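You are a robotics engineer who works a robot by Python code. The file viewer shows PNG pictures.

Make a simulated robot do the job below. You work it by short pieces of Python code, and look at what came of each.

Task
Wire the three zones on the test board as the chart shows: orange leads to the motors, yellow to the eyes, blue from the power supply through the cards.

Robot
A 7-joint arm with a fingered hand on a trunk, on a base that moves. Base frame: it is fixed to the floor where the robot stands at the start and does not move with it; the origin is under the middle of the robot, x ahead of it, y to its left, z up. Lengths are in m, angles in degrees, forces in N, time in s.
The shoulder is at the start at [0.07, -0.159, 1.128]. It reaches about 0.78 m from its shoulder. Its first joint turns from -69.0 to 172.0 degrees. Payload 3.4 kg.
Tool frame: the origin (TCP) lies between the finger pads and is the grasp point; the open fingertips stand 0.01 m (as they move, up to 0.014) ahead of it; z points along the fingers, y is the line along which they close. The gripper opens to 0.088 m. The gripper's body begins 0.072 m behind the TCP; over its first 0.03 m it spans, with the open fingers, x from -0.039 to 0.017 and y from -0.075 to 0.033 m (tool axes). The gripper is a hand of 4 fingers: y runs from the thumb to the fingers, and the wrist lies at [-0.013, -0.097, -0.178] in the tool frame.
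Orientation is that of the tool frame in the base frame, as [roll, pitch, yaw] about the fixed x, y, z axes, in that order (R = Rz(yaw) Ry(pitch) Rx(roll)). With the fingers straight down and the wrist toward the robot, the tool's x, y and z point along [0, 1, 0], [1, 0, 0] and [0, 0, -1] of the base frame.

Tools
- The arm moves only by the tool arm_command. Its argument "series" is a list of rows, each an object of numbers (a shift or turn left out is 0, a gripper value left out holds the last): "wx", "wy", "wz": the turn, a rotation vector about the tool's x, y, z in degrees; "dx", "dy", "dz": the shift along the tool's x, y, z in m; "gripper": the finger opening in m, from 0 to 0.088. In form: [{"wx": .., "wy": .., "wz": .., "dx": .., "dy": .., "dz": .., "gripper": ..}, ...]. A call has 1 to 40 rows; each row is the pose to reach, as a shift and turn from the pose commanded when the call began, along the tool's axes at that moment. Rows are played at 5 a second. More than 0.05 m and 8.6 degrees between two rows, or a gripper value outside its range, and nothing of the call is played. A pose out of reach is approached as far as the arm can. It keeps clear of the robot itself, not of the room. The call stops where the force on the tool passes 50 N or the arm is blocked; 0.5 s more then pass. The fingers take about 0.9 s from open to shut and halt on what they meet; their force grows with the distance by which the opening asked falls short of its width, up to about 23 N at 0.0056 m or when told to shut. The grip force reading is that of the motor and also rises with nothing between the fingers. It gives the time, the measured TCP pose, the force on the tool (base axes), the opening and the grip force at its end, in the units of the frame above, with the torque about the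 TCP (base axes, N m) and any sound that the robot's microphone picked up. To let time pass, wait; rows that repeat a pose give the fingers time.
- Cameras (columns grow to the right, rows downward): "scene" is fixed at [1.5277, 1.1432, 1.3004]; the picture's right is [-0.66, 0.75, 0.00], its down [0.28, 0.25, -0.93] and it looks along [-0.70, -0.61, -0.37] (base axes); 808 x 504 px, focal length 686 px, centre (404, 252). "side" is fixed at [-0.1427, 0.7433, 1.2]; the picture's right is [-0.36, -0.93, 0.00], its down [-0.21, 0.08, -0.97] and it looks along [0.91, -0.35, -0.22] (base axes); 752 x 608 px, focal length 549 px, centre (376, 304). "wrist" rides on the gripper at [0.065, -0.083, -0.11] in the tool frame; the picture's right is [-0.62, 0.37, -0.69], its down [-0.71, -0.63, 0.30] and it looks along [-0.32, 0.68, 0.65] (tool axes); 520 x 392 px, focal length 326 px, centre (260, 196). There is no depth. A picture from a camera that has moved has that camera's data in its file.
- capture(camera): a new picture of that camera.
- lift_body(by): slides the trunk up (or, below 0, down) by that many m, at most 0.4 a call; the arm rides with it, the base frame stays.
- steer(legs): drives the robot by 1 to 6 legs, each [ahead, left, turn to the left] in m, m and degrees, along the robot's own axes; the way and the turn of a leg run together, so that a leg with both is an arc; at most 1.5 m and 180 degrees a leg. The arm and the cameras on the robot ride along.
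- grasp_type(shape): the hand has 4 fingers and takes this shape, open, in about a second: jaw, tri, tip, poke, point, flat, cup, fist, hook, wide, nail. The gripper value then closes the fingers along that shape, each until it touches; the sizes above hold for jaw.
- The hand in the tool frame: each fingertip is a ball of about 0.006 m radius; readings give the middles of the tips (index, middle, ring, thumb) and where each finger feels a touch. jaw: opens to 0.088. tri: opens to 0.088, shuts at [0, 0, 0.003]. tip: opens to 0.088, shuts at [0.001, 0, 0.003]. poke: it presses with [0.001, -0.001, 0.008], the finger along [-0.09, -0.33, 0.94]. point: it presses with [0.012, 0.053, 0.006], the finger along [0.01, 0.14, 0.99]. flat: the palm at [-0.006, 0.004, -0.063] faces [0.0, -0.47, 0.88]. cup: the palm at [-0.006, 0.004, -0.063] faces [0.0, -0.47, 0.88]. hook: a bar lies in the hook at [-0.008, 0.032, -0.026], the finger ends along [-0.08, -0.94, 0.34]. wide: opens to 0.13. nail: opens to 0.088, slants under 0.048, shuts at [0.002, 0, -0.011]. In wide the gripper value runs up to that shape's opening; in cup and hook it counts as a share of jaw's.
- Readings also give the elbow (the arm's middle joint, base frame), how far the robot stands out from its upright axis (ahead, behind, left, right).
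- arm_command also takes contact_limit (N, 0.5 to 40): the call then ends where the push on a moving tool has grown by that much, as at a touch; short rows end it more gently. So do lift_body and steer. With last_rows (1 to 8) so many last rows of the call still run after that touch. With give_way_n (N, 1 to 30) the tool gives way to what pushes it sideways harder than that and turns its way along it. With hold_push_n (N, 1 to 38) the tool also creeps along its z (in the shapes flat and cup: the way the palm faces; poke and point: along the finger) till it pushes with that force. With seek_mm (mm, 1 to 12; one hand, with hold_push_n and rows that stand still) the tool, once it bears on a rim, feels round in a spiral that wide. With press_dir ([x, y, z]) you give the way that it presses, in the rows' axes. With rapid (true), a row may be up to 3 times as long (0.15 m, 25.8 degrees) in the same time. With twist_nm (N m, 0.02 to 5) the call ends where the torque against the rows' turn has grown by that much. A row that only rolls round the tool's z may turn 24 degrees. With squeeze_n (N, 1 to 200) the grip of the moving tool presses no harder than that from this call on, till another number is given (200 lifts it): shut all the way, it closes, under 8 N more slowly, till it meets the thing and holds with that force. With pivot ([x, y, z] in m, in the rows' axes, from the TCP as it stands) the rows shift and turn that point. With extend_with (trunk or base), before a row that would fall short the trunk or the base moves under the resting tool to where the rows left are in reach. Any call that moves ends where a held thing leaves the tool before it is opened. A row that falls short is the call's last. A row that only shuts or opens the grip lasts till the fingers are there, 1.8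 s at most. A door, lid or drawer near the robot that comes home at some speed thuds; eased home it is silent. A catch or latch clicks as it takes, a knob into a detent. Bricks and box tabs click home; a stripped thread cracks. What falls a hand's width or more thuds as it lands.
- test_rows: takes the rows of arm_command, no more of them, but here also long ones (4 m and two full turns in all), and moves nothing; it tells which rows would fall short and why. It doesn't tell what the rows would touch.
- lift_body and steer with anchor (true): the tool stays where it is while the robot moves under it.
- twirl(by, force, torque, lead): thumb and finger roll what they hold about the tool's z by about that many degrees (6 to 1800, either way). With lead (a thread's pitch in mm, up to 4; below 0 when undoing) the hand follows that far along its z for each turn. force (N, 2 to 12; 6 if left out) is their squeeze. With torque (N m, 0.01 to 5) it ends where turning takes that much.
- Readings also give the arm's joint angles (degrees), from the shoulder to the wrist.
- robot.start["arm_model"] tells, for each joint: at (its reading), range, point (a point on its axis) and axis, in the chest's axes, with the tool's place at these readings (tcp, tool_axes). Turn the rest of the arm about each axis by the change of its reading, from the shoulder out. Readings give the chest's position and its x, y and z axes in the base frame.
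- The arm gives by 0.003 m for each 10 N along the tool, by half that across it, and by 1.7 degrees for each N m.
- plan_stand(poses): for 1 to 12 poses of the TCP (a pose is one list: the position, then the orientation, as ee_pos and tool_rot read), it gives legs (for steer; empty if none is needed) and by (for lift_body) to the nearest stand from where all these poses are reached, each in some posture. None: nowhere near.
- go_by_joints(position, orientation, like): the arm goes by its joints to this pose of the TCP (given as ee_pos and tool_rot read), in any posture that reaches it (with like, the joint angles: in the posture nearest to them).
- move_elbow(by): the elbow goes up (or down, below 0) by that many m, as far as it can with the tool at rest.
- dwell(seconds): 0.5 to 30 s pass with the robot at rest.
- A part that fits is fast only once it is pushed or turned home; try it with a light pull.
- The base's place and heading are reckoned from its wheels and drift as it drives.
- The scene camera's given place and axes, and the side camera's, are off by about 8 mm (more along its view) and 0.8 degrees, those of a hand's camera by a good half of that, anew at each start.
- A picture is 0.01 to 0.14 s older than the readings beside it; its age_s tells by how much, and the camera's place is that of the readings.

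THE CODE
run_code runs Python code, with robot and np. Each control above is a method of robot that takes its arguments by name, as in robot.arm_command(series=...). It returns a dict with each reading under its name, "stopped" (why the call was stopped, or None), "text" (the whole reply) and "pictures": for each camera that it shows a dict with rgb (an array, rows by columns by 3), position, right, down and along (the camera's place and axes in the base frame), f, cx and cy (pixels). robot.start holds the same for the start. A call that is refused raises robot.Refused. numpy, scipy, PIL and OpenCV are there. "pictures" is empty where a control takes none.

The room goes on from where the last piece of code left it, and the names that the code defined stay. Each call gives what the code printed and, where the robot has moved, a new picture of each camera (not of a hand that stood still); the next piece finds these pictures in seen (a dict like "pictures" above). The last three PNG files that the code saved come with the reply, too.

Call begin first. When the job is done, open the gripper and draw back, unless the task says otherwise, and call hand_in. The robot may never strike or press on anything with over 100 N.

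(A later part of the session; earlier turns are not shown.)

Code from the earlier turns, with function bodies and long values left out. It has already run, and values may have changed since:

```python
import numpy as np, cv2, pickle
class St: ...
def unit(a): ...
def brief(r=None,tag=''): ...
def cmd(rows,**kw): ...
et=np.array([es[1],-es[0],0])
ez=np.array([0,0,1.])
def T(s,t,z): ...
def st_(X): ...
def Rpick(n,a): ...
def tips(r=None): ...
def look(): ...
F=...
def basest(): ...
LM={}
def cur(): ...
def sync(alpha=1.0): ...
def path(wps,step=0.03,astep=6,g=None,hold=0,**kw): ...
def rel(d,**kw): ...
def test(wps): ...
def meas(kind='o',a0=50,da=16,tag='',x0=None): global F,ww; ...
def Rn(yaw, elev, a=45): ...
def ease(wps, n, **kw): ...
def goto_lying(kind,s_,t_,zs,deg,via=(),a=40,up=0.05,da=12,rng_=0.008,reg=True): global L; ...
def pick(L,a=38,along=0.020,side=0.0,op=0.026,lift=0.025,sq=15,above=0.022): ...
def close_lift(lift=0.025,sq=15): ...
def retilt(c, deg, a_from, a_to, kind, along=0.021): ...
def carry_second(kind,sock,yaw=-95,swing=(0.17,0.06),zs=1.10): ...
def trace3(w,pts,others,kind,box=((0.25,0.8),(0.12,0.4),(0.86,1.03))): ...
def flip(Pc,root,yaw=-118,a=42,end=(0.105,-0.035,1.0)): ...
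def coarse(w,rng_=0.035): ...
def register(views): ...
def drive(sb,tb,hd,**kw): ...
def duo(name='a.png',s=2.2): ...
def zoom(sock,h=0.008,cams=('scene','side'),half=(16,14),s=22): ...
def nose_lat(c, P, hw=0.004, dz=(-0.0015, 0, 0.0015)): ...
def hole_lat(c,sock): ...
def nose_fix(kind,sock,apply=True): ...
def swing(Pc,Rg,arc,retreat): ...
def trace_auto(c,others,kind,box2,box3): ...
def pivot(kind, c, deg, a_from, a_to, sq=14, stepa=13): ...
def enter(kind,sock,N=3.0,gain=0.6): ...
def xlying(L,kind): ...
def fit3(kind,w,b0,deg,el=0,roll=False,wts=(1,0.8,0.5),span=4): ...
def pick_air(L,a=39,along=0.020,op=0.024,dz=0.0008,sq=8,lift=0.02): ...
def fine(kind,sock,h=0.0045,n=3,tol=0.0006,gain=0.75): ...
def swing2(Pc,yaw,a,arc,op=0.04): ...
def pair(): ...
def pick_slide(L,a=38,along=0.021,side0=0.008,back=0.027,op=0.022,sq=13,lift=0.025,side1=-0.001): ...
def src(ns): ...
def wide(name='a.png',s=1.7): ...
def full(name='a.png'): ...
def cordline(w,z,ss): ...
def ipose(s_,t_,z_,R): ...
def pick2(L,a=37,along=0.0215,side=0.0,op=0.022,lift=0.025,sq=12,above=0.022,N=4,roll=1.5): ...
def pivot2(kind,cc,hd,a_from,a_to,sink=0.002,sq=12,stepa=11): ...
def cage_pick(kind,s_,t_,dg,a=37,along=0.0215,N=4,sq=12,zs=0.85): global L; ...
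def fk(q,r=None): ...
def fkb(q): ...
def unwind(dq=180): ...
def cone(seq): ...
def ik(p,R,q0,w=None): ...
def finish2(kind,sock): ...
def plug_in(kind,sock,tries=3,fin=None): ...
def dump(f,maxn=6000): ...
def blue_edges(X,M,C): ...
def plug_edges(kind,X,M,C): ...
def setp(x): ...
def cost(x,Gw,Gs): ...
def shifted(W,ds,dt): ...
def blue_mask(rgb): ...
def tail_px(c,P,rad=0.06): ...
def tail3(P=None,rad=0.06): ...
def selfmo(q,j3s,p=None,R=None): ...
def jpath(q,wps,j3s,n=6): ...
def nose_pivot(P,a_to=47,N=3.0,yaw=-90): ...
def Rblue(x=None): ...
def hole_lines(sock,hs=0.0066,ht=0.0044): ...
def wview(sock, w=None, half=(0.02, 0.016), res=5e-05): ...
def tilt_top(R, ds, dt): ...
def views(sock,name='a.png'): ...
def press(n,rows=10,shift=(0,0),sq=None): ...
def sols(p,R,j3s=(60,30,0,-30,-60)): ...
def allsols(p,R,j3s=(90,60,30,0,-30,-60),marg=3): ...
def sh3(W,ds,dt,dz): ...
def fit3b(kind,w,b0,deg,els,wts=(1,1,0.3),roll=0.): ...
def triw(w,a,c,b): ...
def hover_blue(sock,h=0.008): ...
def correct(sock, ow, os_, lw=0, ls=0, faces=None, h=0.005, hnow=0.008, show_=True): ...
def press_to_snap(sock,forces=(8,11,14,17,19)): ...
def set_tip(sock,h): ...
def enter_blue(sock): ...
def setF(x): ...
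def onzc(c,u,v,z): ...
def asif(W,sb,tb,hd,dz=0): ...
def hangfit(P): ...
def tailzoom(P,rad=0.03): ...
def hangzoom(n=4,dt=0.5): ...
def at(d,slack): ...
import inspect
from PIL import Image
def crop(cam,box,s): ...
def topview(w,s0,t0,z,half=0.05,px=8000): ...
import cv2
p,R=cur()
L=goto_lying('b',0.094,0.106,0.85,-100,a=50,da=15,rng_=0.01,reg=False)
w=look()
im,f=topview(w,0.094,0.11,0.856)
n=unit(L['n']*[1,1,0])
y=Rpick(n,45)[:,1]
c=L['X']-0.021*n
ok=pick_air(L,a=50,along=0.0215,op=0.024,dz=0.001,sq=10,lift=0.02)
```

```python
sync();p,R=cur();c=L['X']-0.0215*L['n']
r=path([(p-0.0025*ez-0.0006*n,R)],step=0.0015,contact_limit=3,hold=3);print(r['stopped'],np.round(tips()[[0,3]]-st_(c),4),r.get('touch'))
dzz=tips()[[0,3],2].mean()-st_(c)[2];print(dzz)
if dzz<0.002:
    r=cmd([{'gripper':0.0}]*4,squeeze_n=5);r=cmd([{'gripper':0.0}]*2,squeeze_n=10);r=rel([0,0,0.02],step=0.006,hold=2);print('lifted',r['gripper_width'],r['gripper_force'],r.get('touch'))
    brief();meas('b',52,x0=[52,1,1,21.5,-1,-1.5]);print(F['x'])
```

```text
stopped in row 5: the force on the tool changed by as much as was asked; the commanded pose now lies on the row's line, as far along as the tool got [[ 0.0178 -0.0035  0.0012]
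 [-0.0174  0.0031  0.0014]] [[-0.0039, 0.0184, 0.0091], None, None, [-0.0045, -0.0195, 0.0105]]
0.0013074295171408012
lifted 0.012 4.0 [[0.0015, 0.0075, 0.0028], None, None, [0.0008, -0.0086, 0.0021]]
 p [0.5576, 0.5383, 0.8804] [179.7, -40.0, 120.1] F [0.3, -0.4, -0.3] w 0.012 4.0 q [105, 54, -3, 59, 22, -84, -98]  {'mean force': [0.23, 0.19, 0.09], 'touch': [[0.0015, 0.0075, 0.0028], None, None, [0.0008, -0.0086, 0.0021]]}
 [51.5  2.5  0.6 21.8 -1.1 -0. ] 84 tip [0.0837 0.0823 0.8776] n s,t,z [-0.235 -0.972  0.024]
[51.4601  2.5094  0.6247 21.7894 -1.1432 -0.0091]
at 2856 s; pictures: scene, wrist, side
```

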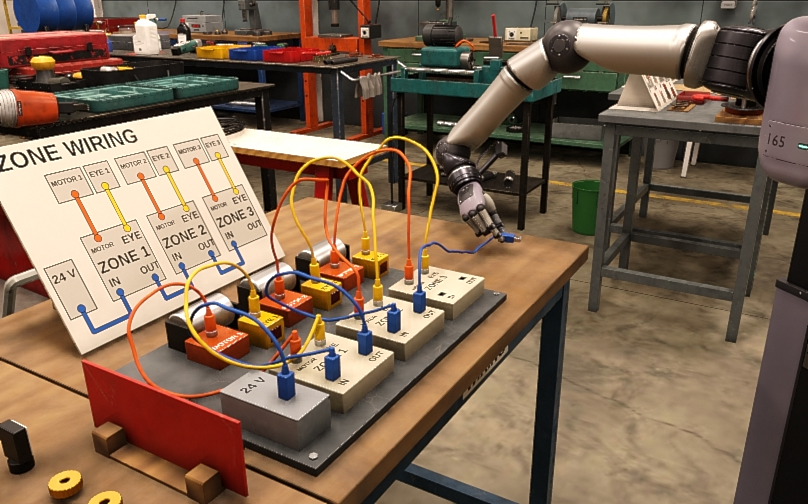

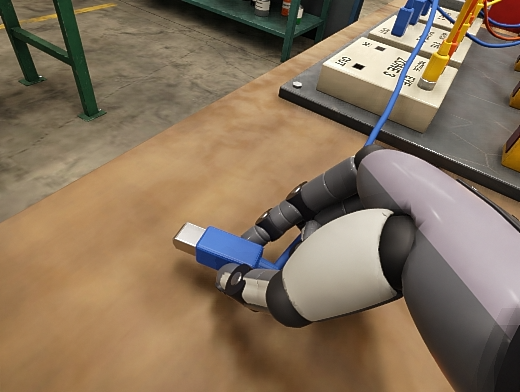

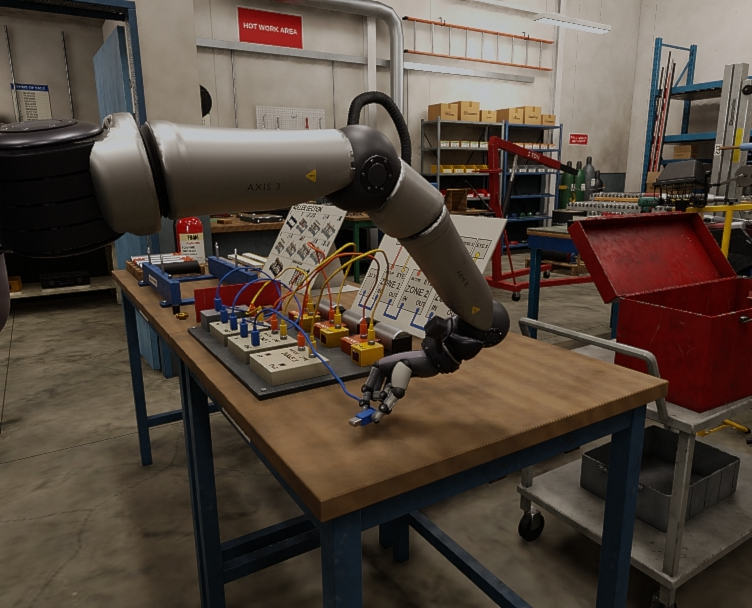

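```python
cmd([{'gripper':0.0}]*2,squeeze_n=12)
WC=[(T(0.12,0.095,0.93),Rn(-99,-15,50)),(T(0.15,0.08,0.98),Rn(-95,-45,50)),(T(0.19,0.075,1.0),Rn(-92,-70,50)),(T(0.24,0.07,1.0),Rn(-90,-90,50)),(T(0.32,0.075,0.985),Rn(-90,-90,51)),(T(0.398,0.079,0.96),Rn(-90,-90,52))]
print(test(WC));print(test(WC+[(T(0.398,0.079,0.905),Rn(-90,-90,52))]))
```

```text
would fall short: row 4, 5, 6 (row 4: joint 4, 5 at its end (1 is at the shoulder); short by 0.005 m and 2.0 degrees; another posture of the arm reaches the last pose; with extend_with the robot looks for a place from which the rows are in reach)

would fall short: row 4, 5, 6, 7 (row 4: joint 4, 5 at its end (1 is at the shoulder); short by 0.005 m and 2.0 degrees; another posture of the arm reaches the last pose; with extend_with the robot looks for a place from which the rows are in reach)
at 2856 s; pictures: scene, wrist, side
```

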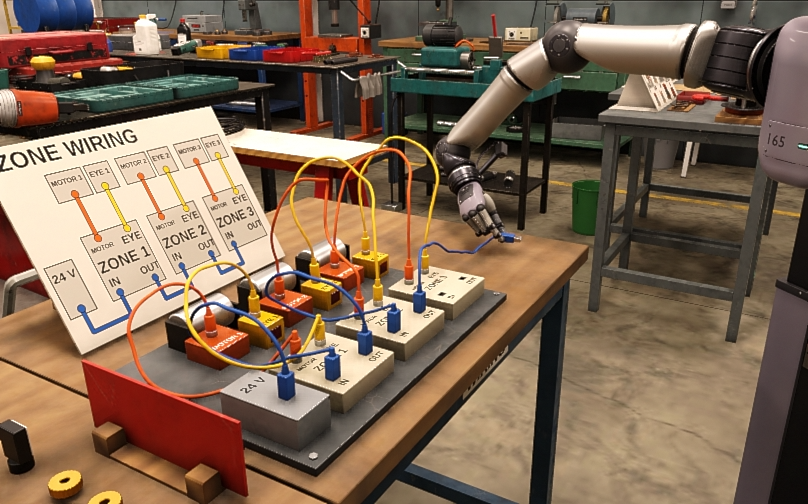

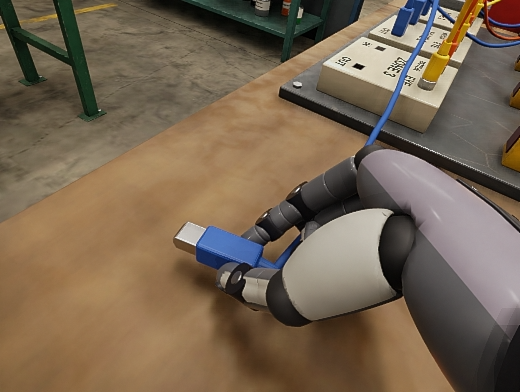

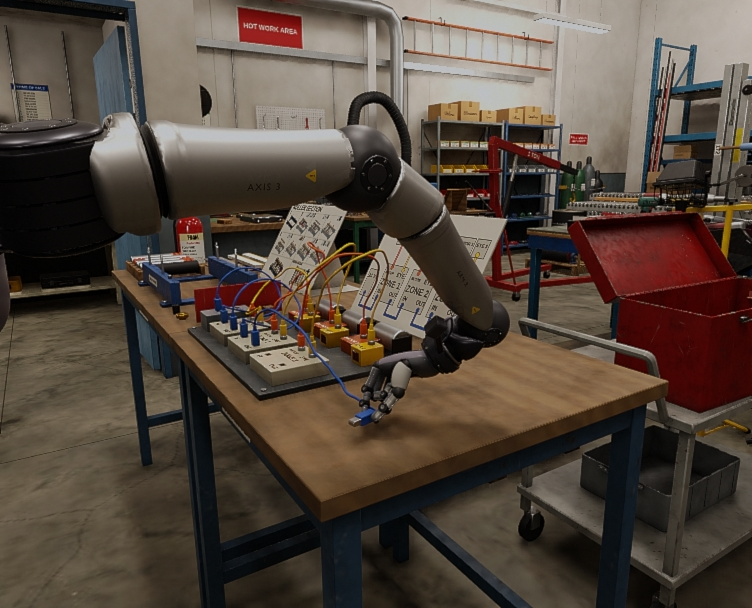

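```python
cands={
'A':[(T(0.12,0.10,0.93),Rn(-99,-12,50)),(T(0.17,0.09,0.97),Rn(-95,-35,50)),(T(0.25,0.085,0.99),Rn(-92,-55,50)),(T(0.33,0.08,0.985),Rn(-90,-75,50)),(T(0.398,0.079,0.965),Rn(-90,-90,51))],
'B':[(T(0.12,0.10,0.93),Rn(-99,-12,50)),(T(0.17,0.09,0.97),Rn(-95,-30,50)),(T(0.26,0.08,0.99),Rn(-92,-45,50)),(T(0.35,0.075,0.99),Rn(-90,-65,50)),(T(0.398,0.079,0.965),Rn(-90,-90,51))],
'C':[(T(0.12,0.10,0.92),Rn(-99,-15,50)),(T(0.17,0.10,0.95),Rn(-95,-45,50)),(T(0.25,0.095,0.96),Rn(-92,-65,50)),(T(0.33,0.085,0.96),Rn(-90,-82,50)),(T(0.398,0.079,0.96),Rn(-90,-90,51))]}
for k,W in cands.items():
    print(k,test(W+[(T(0.398,0.079,0.905),Rn(-90,-90,52))]))
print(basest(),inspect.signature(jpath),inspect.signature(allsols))
```

```text
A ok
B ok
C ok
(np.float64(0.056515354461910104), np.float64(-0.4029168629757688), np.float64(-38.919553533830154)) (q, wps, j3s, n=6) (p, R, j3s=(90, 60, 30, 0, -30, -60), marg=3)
at 2856 s; pictures: scene, wrist, side
```

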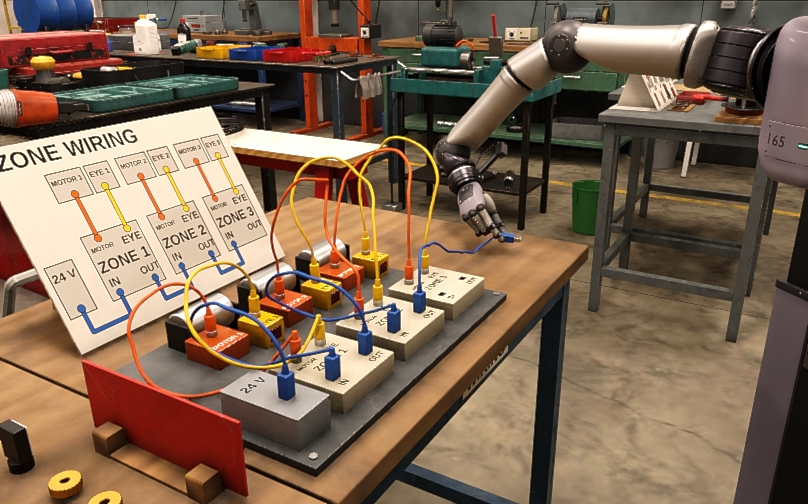

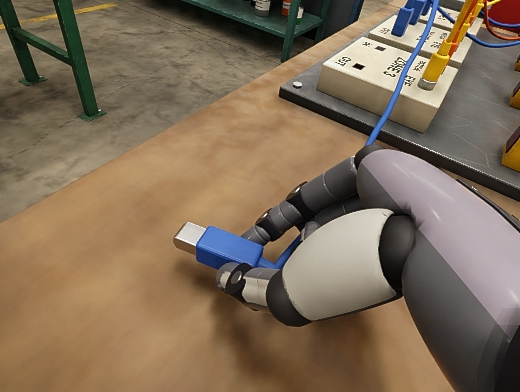

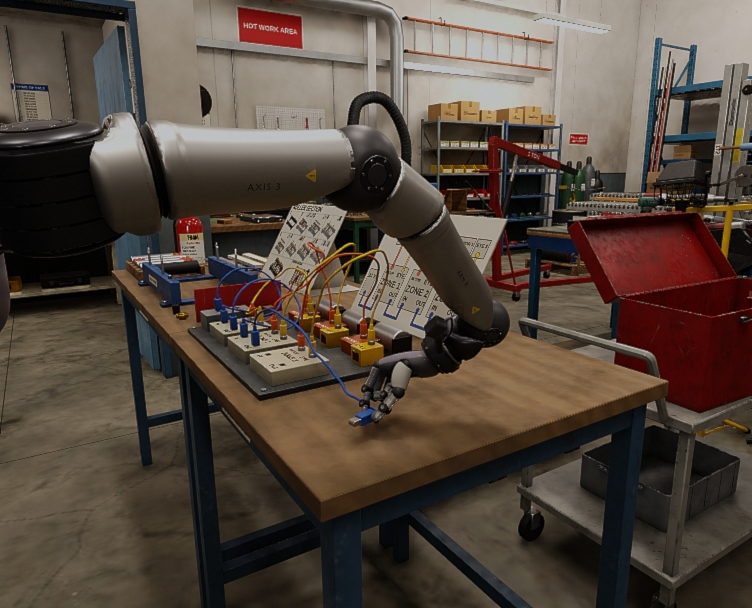

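```python
WC=[(p_+0.008*ez,R_) for p_,R_ in cands['C']]
r=ease(WC[:3],20,hold=2);brief();print(r['stopped'])
```

```text
p [0.7025, 0.6074, 0.967] [179.8, 25.1, 110.7] F [-0.6, 0.6, 0.3] w 0.0107 5.9 q [155, 52, -6, 126, 22, 18, -118]  {'mean force': [-0.4, -0.46, 0.08], 'touch': [[0.0006, 0.0077, 0.0029], None, None, [0.0008, -0.0084, 0.0033]]}
None
at 2861 s; pictures: scene, wrist, side
```

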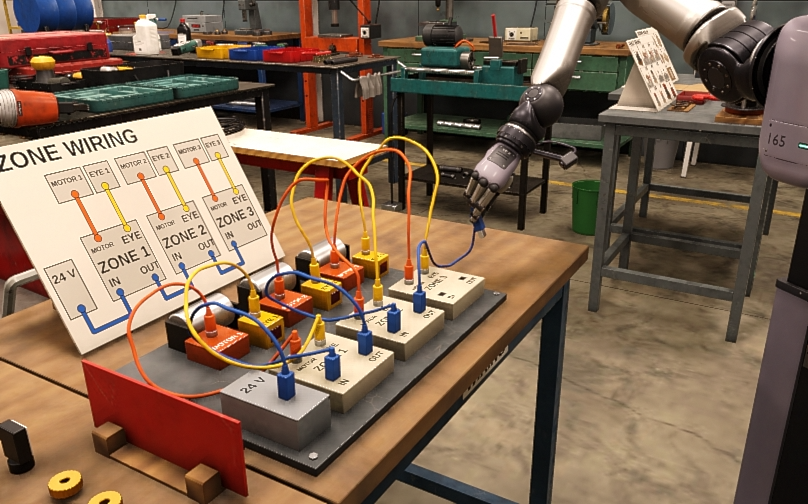

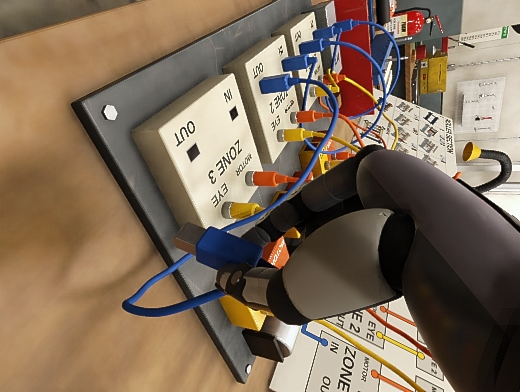

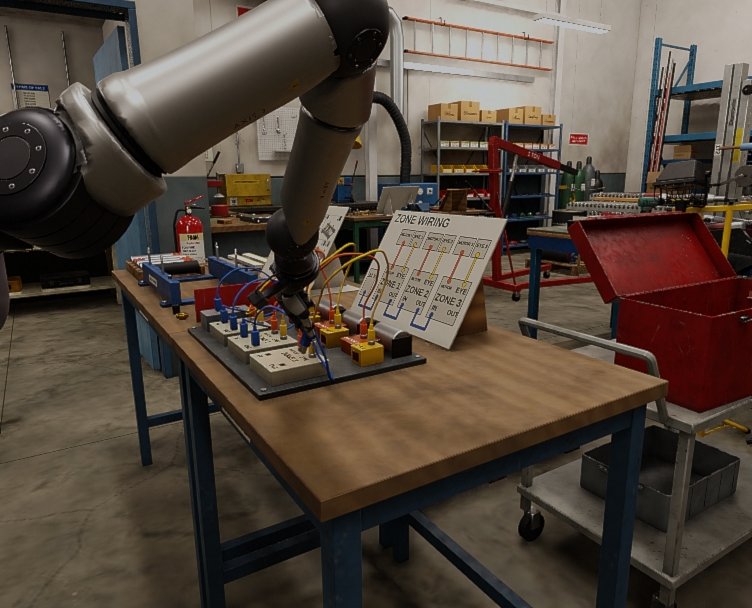

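```python
W=[(T(0.30,0.08,0.99),Rn(-90,-72,50)),(T(0.35,0.07,0.995),Rn(-90,-84,50))]
print(test(W))
r=ease(W,12,hold=2);brief();print(r['stopped'])
```

```text
ok
 p [0.7887, 0.665, 0.9955] [-179.9, 43.9, 108.6] F [0.0, 0.3, 0.3] w 0.0089 5.0 q [136, 32, 19, 125, 24, 47, -108]  {'mean force': [-0.15, -0.44, -0.17], 'touch': [[-0.0001, 0.0083, 0.0026], None, None, [0.0007, -0.0069, 0.0039]]}
None
at 2864 s; pictures: scene, wrist, side
```

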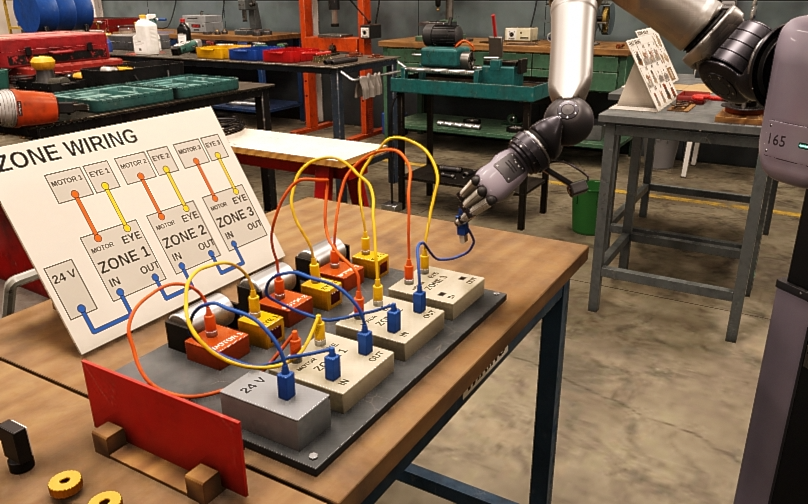

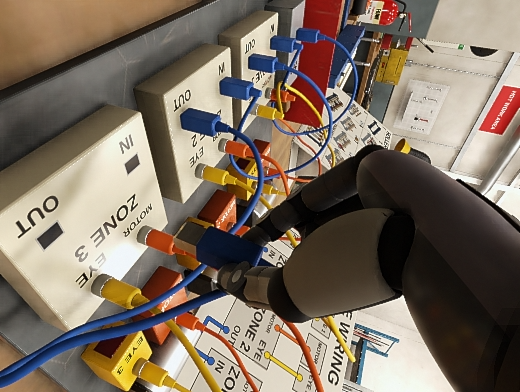

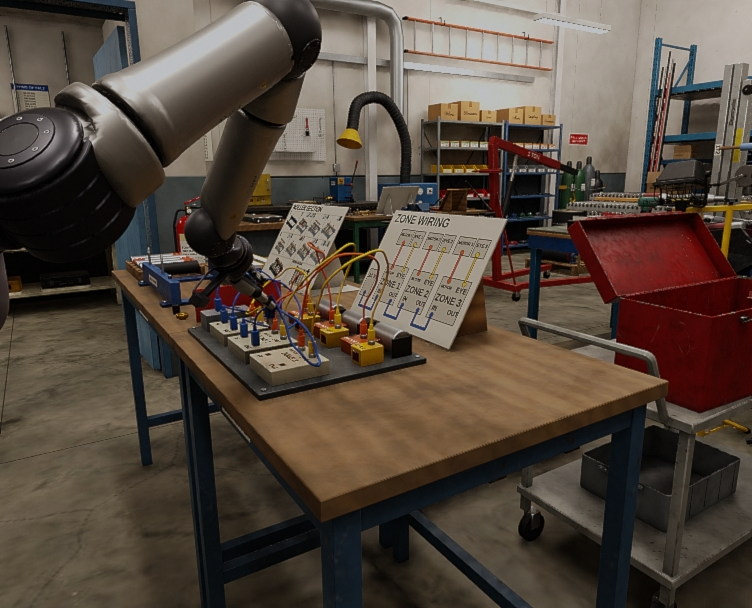

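```python
a=crop('scene',(400,190,500,310),6);b=crop('side',(235,285,335,385),7)[:720];c=crop('wrist',(130,170,310,350),4)
H=720
def padh(x): 
    return np.vstack([x,np.zeros((H-x.shape[0],x.shape[1],3),np.uint8)]) if x.shape[0]<H else x[:H]
g=lambda x:np.clip(255*(x/255.)**0.7,0,255).astype(np.uint8)
Image.fromarray(np.hstack([padh(a),g(padh(b))])).save('a.png');Image.fromarray(g(c)).save('b.png')
print(st_(seen['wrist']['position']))
```

```text
[ 0.268  -0.0535  1.0295]
at 2864 s; pictures: a.png, b.png
```

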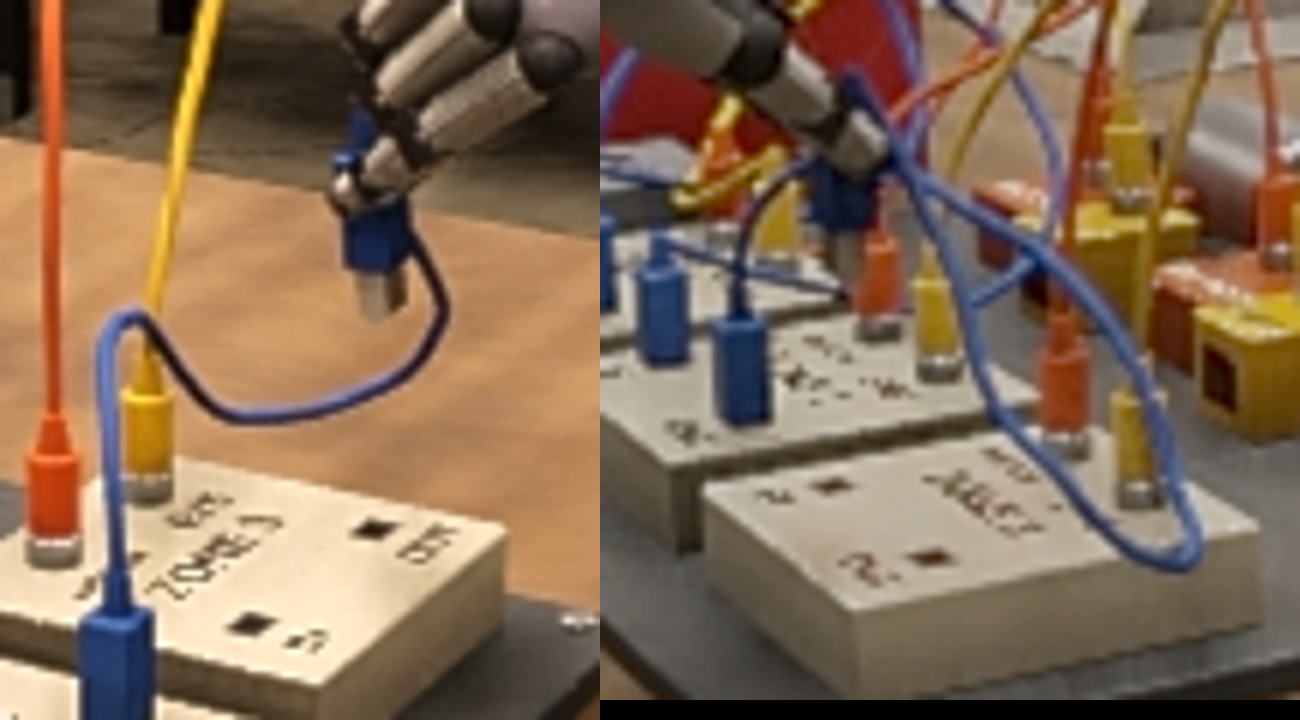

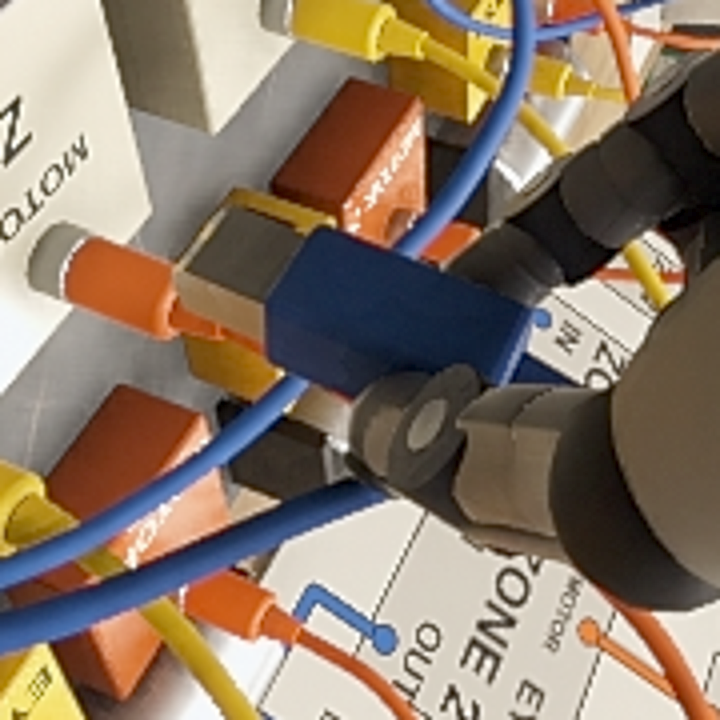

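```python
meas('b',53,x0=[53,1,1,22,-1,0]);print(F['x'])
W=[(T(0.38,0.06,0.97),Rn(-90,-90,51)),(T(0.398,0.064,0.952),Rn(-90,-90,52))]
print(test(W))
r=ease(W,10,hold=2);brief();print(r['stopped'])
meas('b',53,x0=[53,1,1,22,-1,0]);print(F['x'])
```

```text
[52.5  2.3 -1.  22.  -2.6  0.8] 74 tip [0.3504 0.069  0.9609] n s,t,z [-0.04  -0.148 -0.988]
[52.4881  2.2735 -1.0007 22.0016 -2.6063  0.8097]
ok
 p [0.8321, 0.6849, 0.9506] [180.0, 51.7, 108.7] F [0.1, 0.0, 0.5] w 0.0089 5.8 q [120, 22, 25, 114, 20, 58, -104]  {'mean force': [-0.13, -0.18, -0.8], 'touch': [[-0.0001, 0.0086, 0.0029], None, None, [0.0014, -0.0074, 0.003]]}
None
 [54.4  3.1 -0.8 21.5 -1.8  0.3] 84 tip [0.3976 0.0663 0.9161] n s,t,z [-0.054 -0.046 -0.997]
[54.4219  3.095  -0.8316 21.547  -1.7739  0.2991]
at 2866 s; pictures: scene, wrist, side
```

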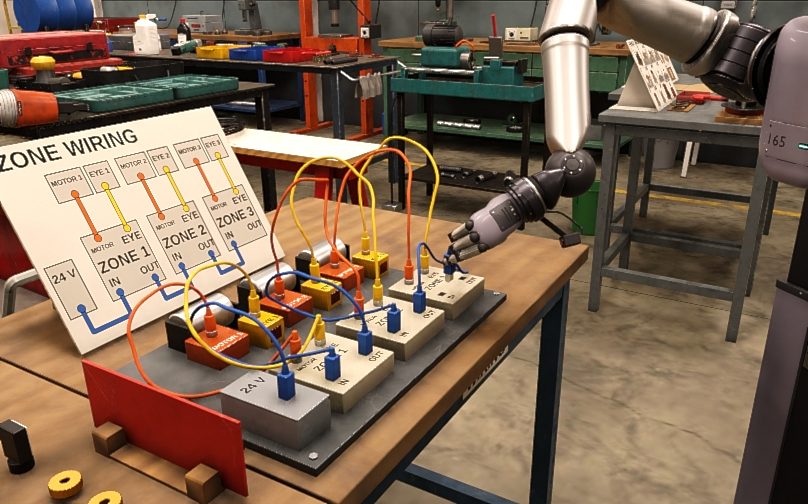

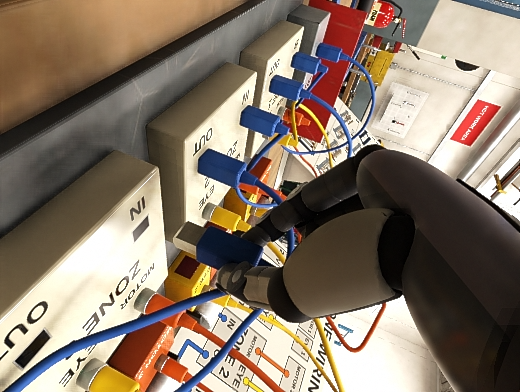

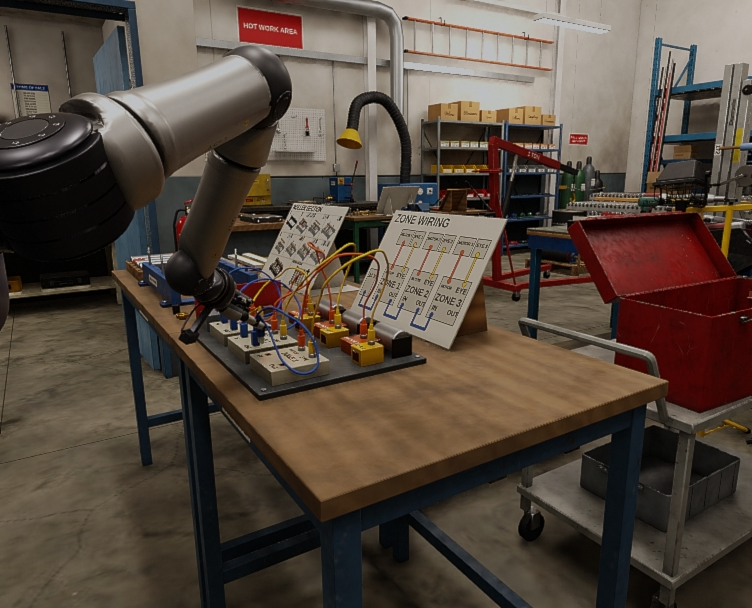

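```python
cmd([{'gripper':0.0}]*4,squeeze_n=16);brief()
meas('b',53,x0=[53,1,1,22,-1,0]);x=F['x'].copy()
setF([min(x[0],53),2,0,22,-1.4,0.2]);Ri=Rblue();sock='IN3'
W=[(T(*LM[sock])+0.018*ez-0.006*et-Ri@F['tip'],Ri),(T(*LM[sock])+0.011*ez-Ri@F['tip'],Ri)]
print(test(W))
r=path(W,step=0.005,astep=3,hold=3);brief();print(r['stopped'])
w=views(sock)
```

```text
p [0.8321, 0.6847, 0.9506] [179.9, 51.9, 108.8] F [-0.1, 0.0, -0.3] w 0.0086 7.4 q [120, 22, 25, 114, 20, 58, -104]  {'mean force': [0.04, -0.01, -0.48], 'touch': [[-0.0004, 0.008, 0.0044], None, None, [0.0007, -0.0074, 0.0026]]}
 [53.3  4.8  2.  21.4 -1.7  0.3] 82 tip [0.3965 0.0671 0.9163] n s,t,z [-0.083 -0.024 -0.996]
ok
 p [0.8373, 0.6702, 0.9369] [176.8, 53.0, 106.4] F [-0.2, 0.8, 0.8] w 0.0086 7.5 q [116, 22, 24, 111, 15, 59, -101]  {'mean force': [0.08, 0.2, -0.26], 'touch': [[0.0005, 0.0082, 0.0038], None, None, [0.0001, -0.0079, 0.0034]]}
None
at 2869 s; pictures: scene, wrist, side, a.png
```

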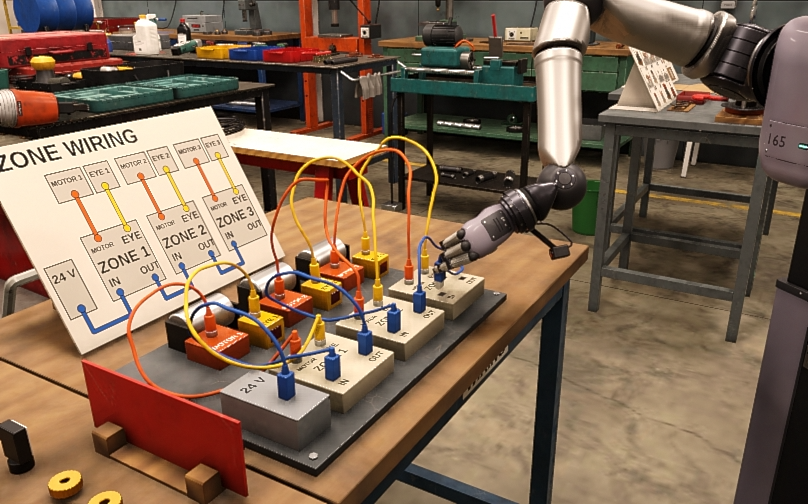

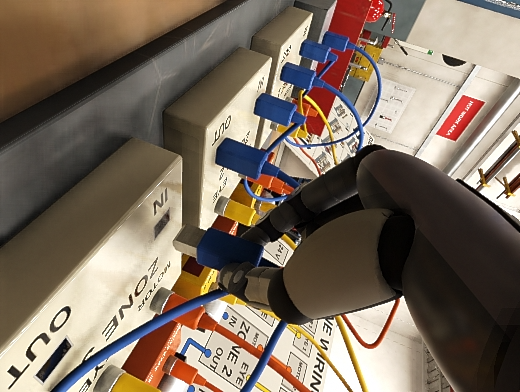

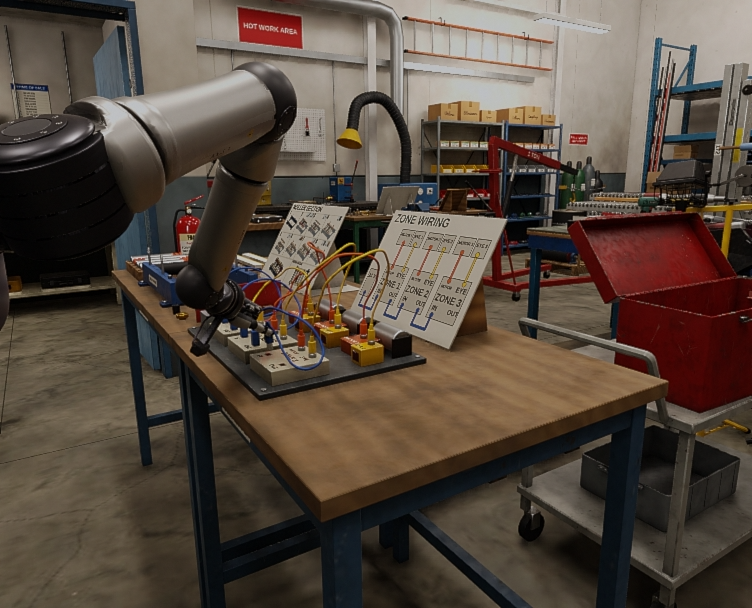

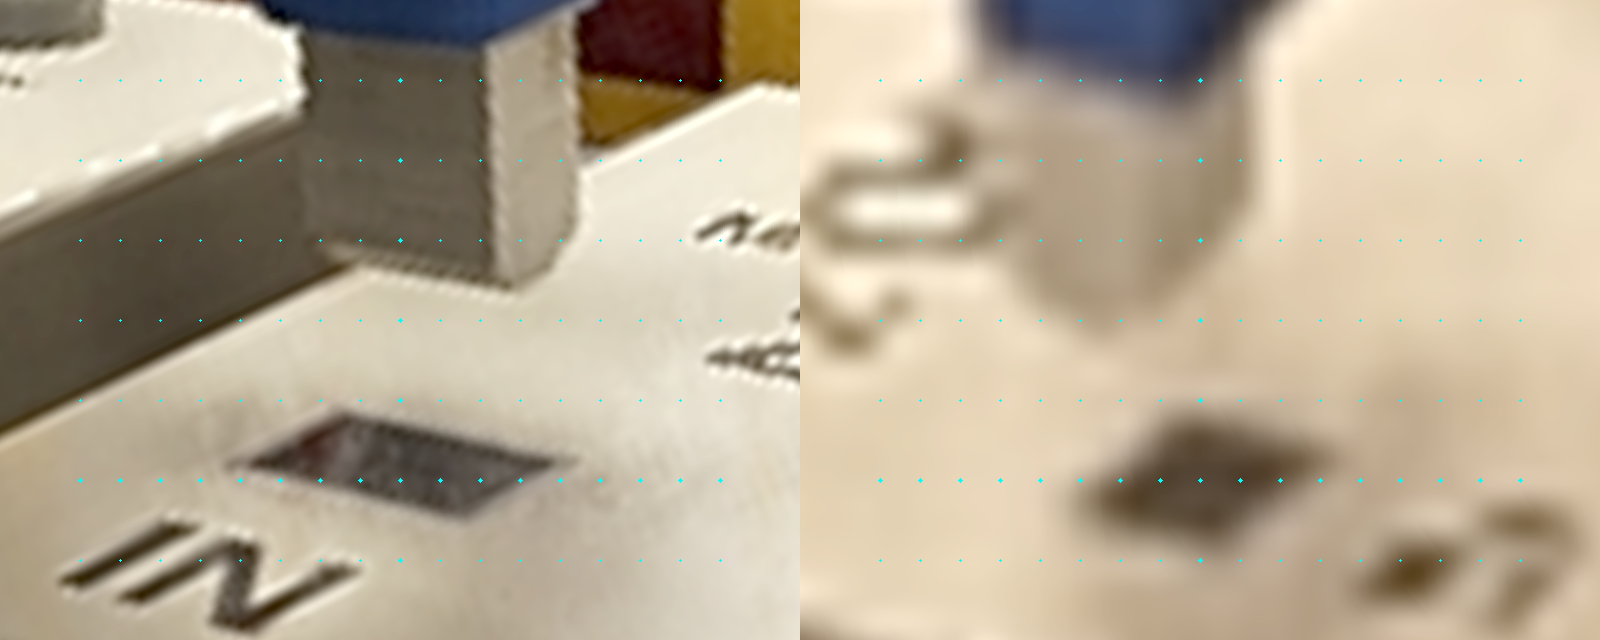

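```python
set_tip(sock,0.0105)
w=correct(sock,2.0,-3.6,-2.0,0,faces=(190,87),h=0.004,hnow=0.0105)
```

```text
rs [[-0.84, 0.55], [-0.46, -0.89]] offset [0.19 3.96] lean [ 1.8 -0.9] phi0 33.1 yaw err -0.7
at 2870 s; pictures: scene, wrist, side, a.png
```

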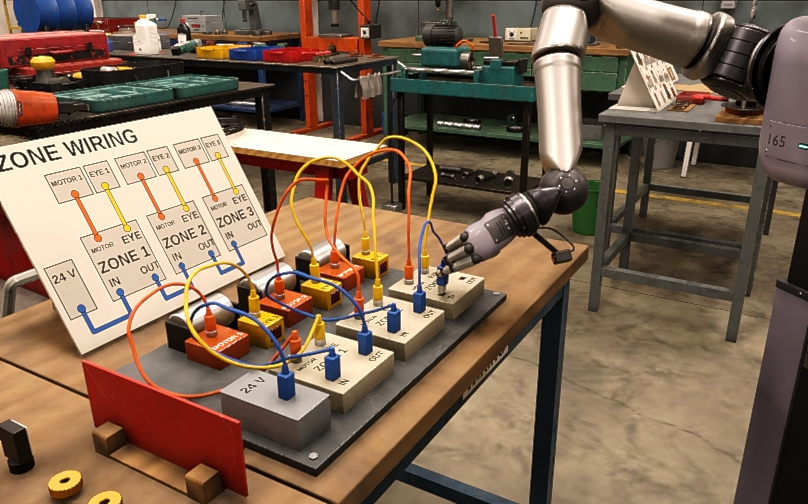

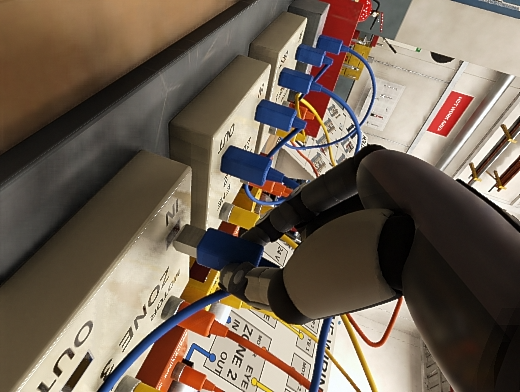

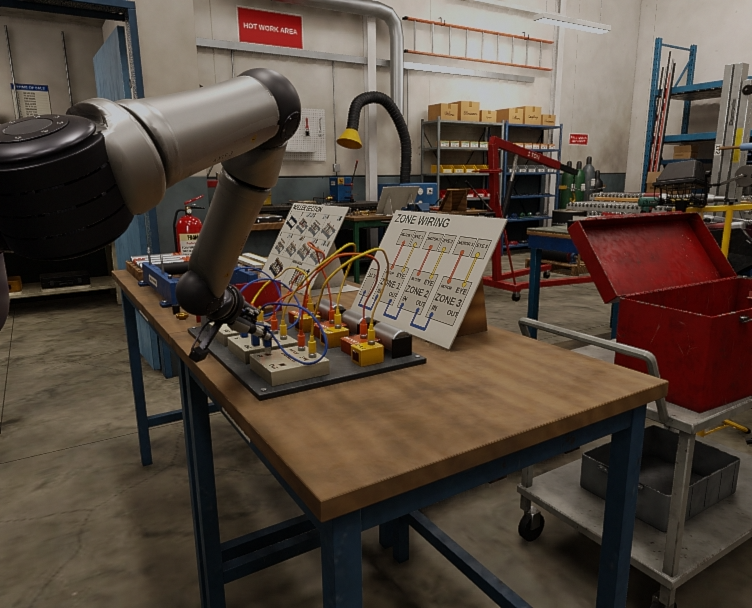

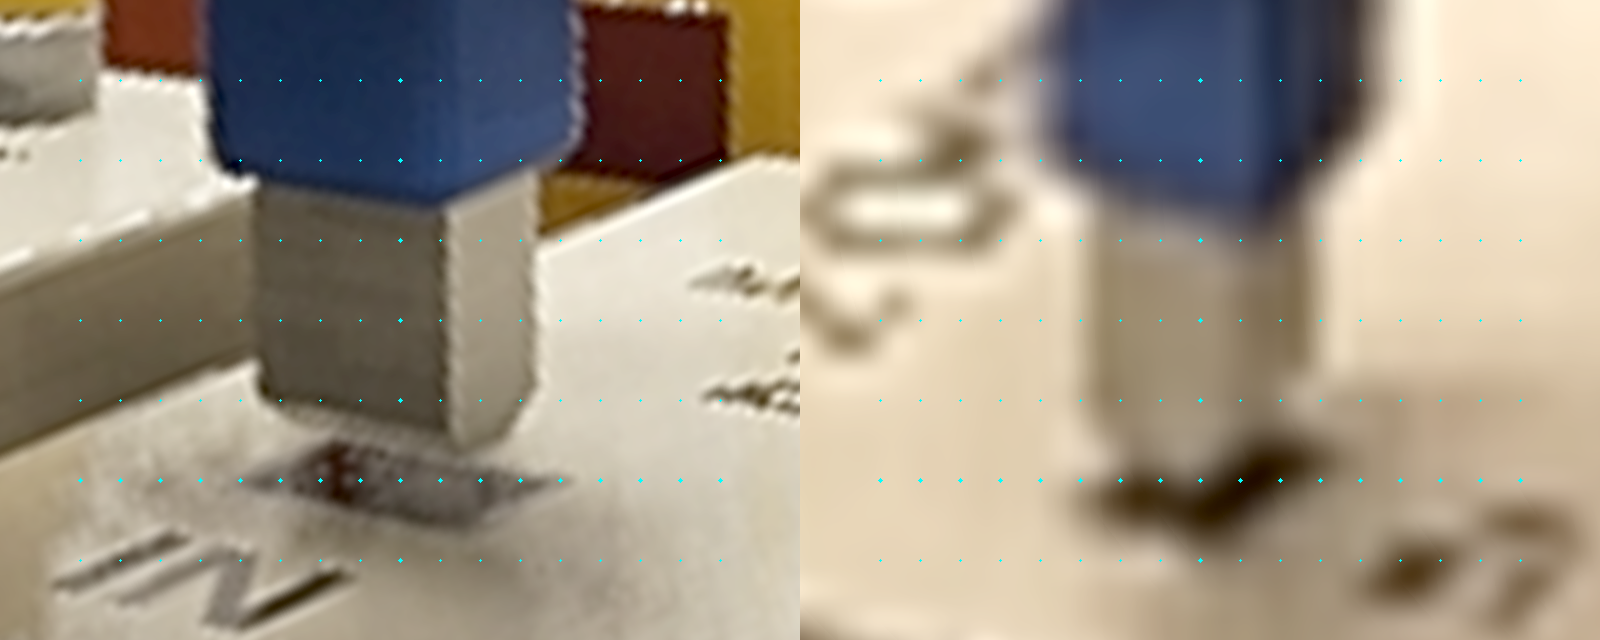

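```python
set_tip(sock,0.0035)
correct(sock,-0.5,-0.1,0,0,faces=None,h=0.002,hnow=0.0035,show_=False)
enter_blue(sock)
```

```text
rs [[-0.84, 0.55], [-0.46, -0.89]] offset [ 0.5  -0.15] lean [-0. -0.] phi0 33.0 yaw err 0
entry [0.43, 0.16, 1.65]  moved [ 0.2 -0.3 -3.8]
5.5 N: F [ 0.7 -0.4  4. ] moved [ 1.5  0.1 -3.7]   grip 20.2
at 2877 s; pictures: scene, wrist, side, a.png
```

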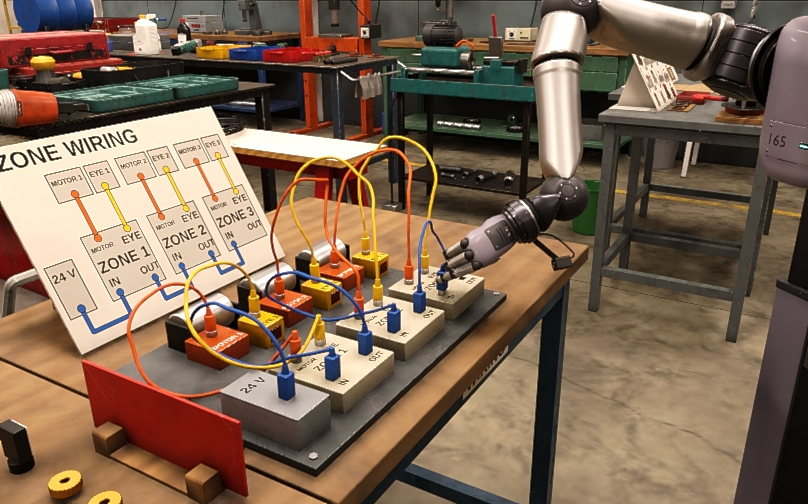

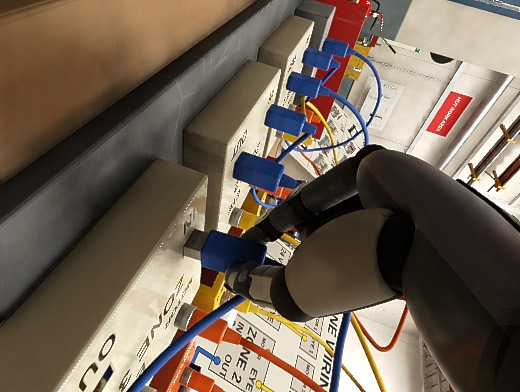

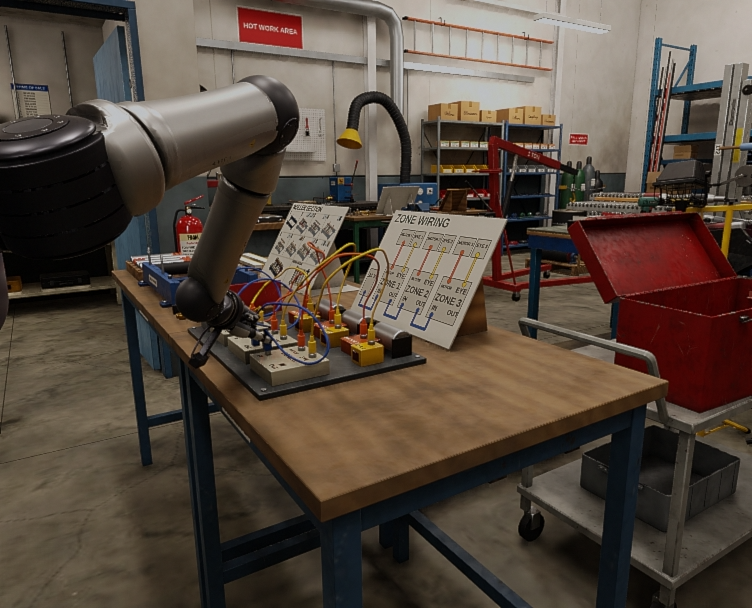

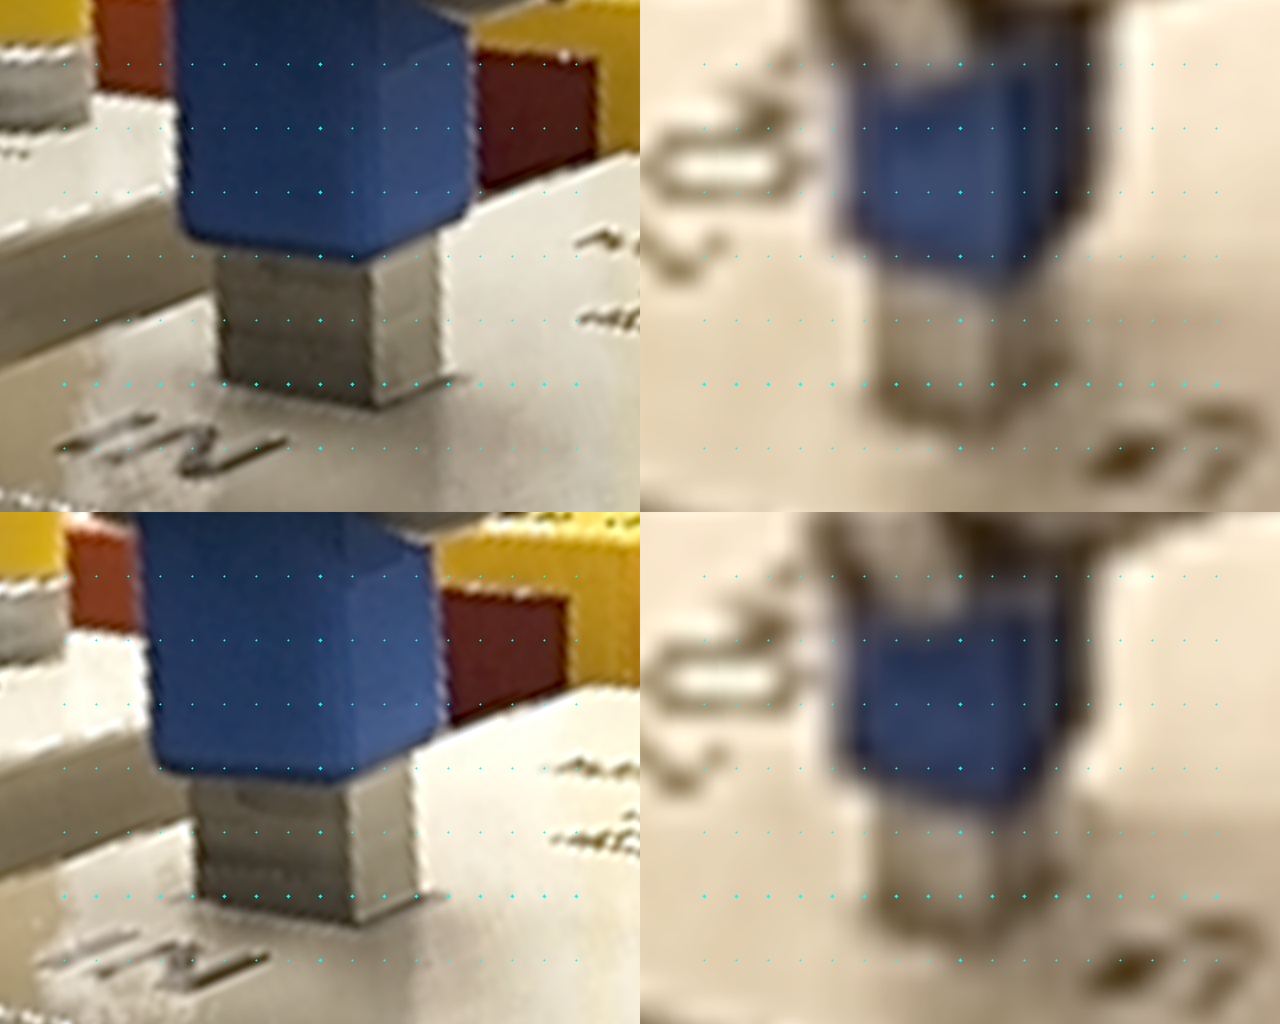

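```python
r=press(7,shift=(-0.0016,0.0005));w=views(sock)
```

```text
7 N: F [ 2.2 -0.5  5.1] moved [-2.  -0.7 -2.3]   grip 20.4
at 2879 s; pictures: scene, wrist, side, a.png
```

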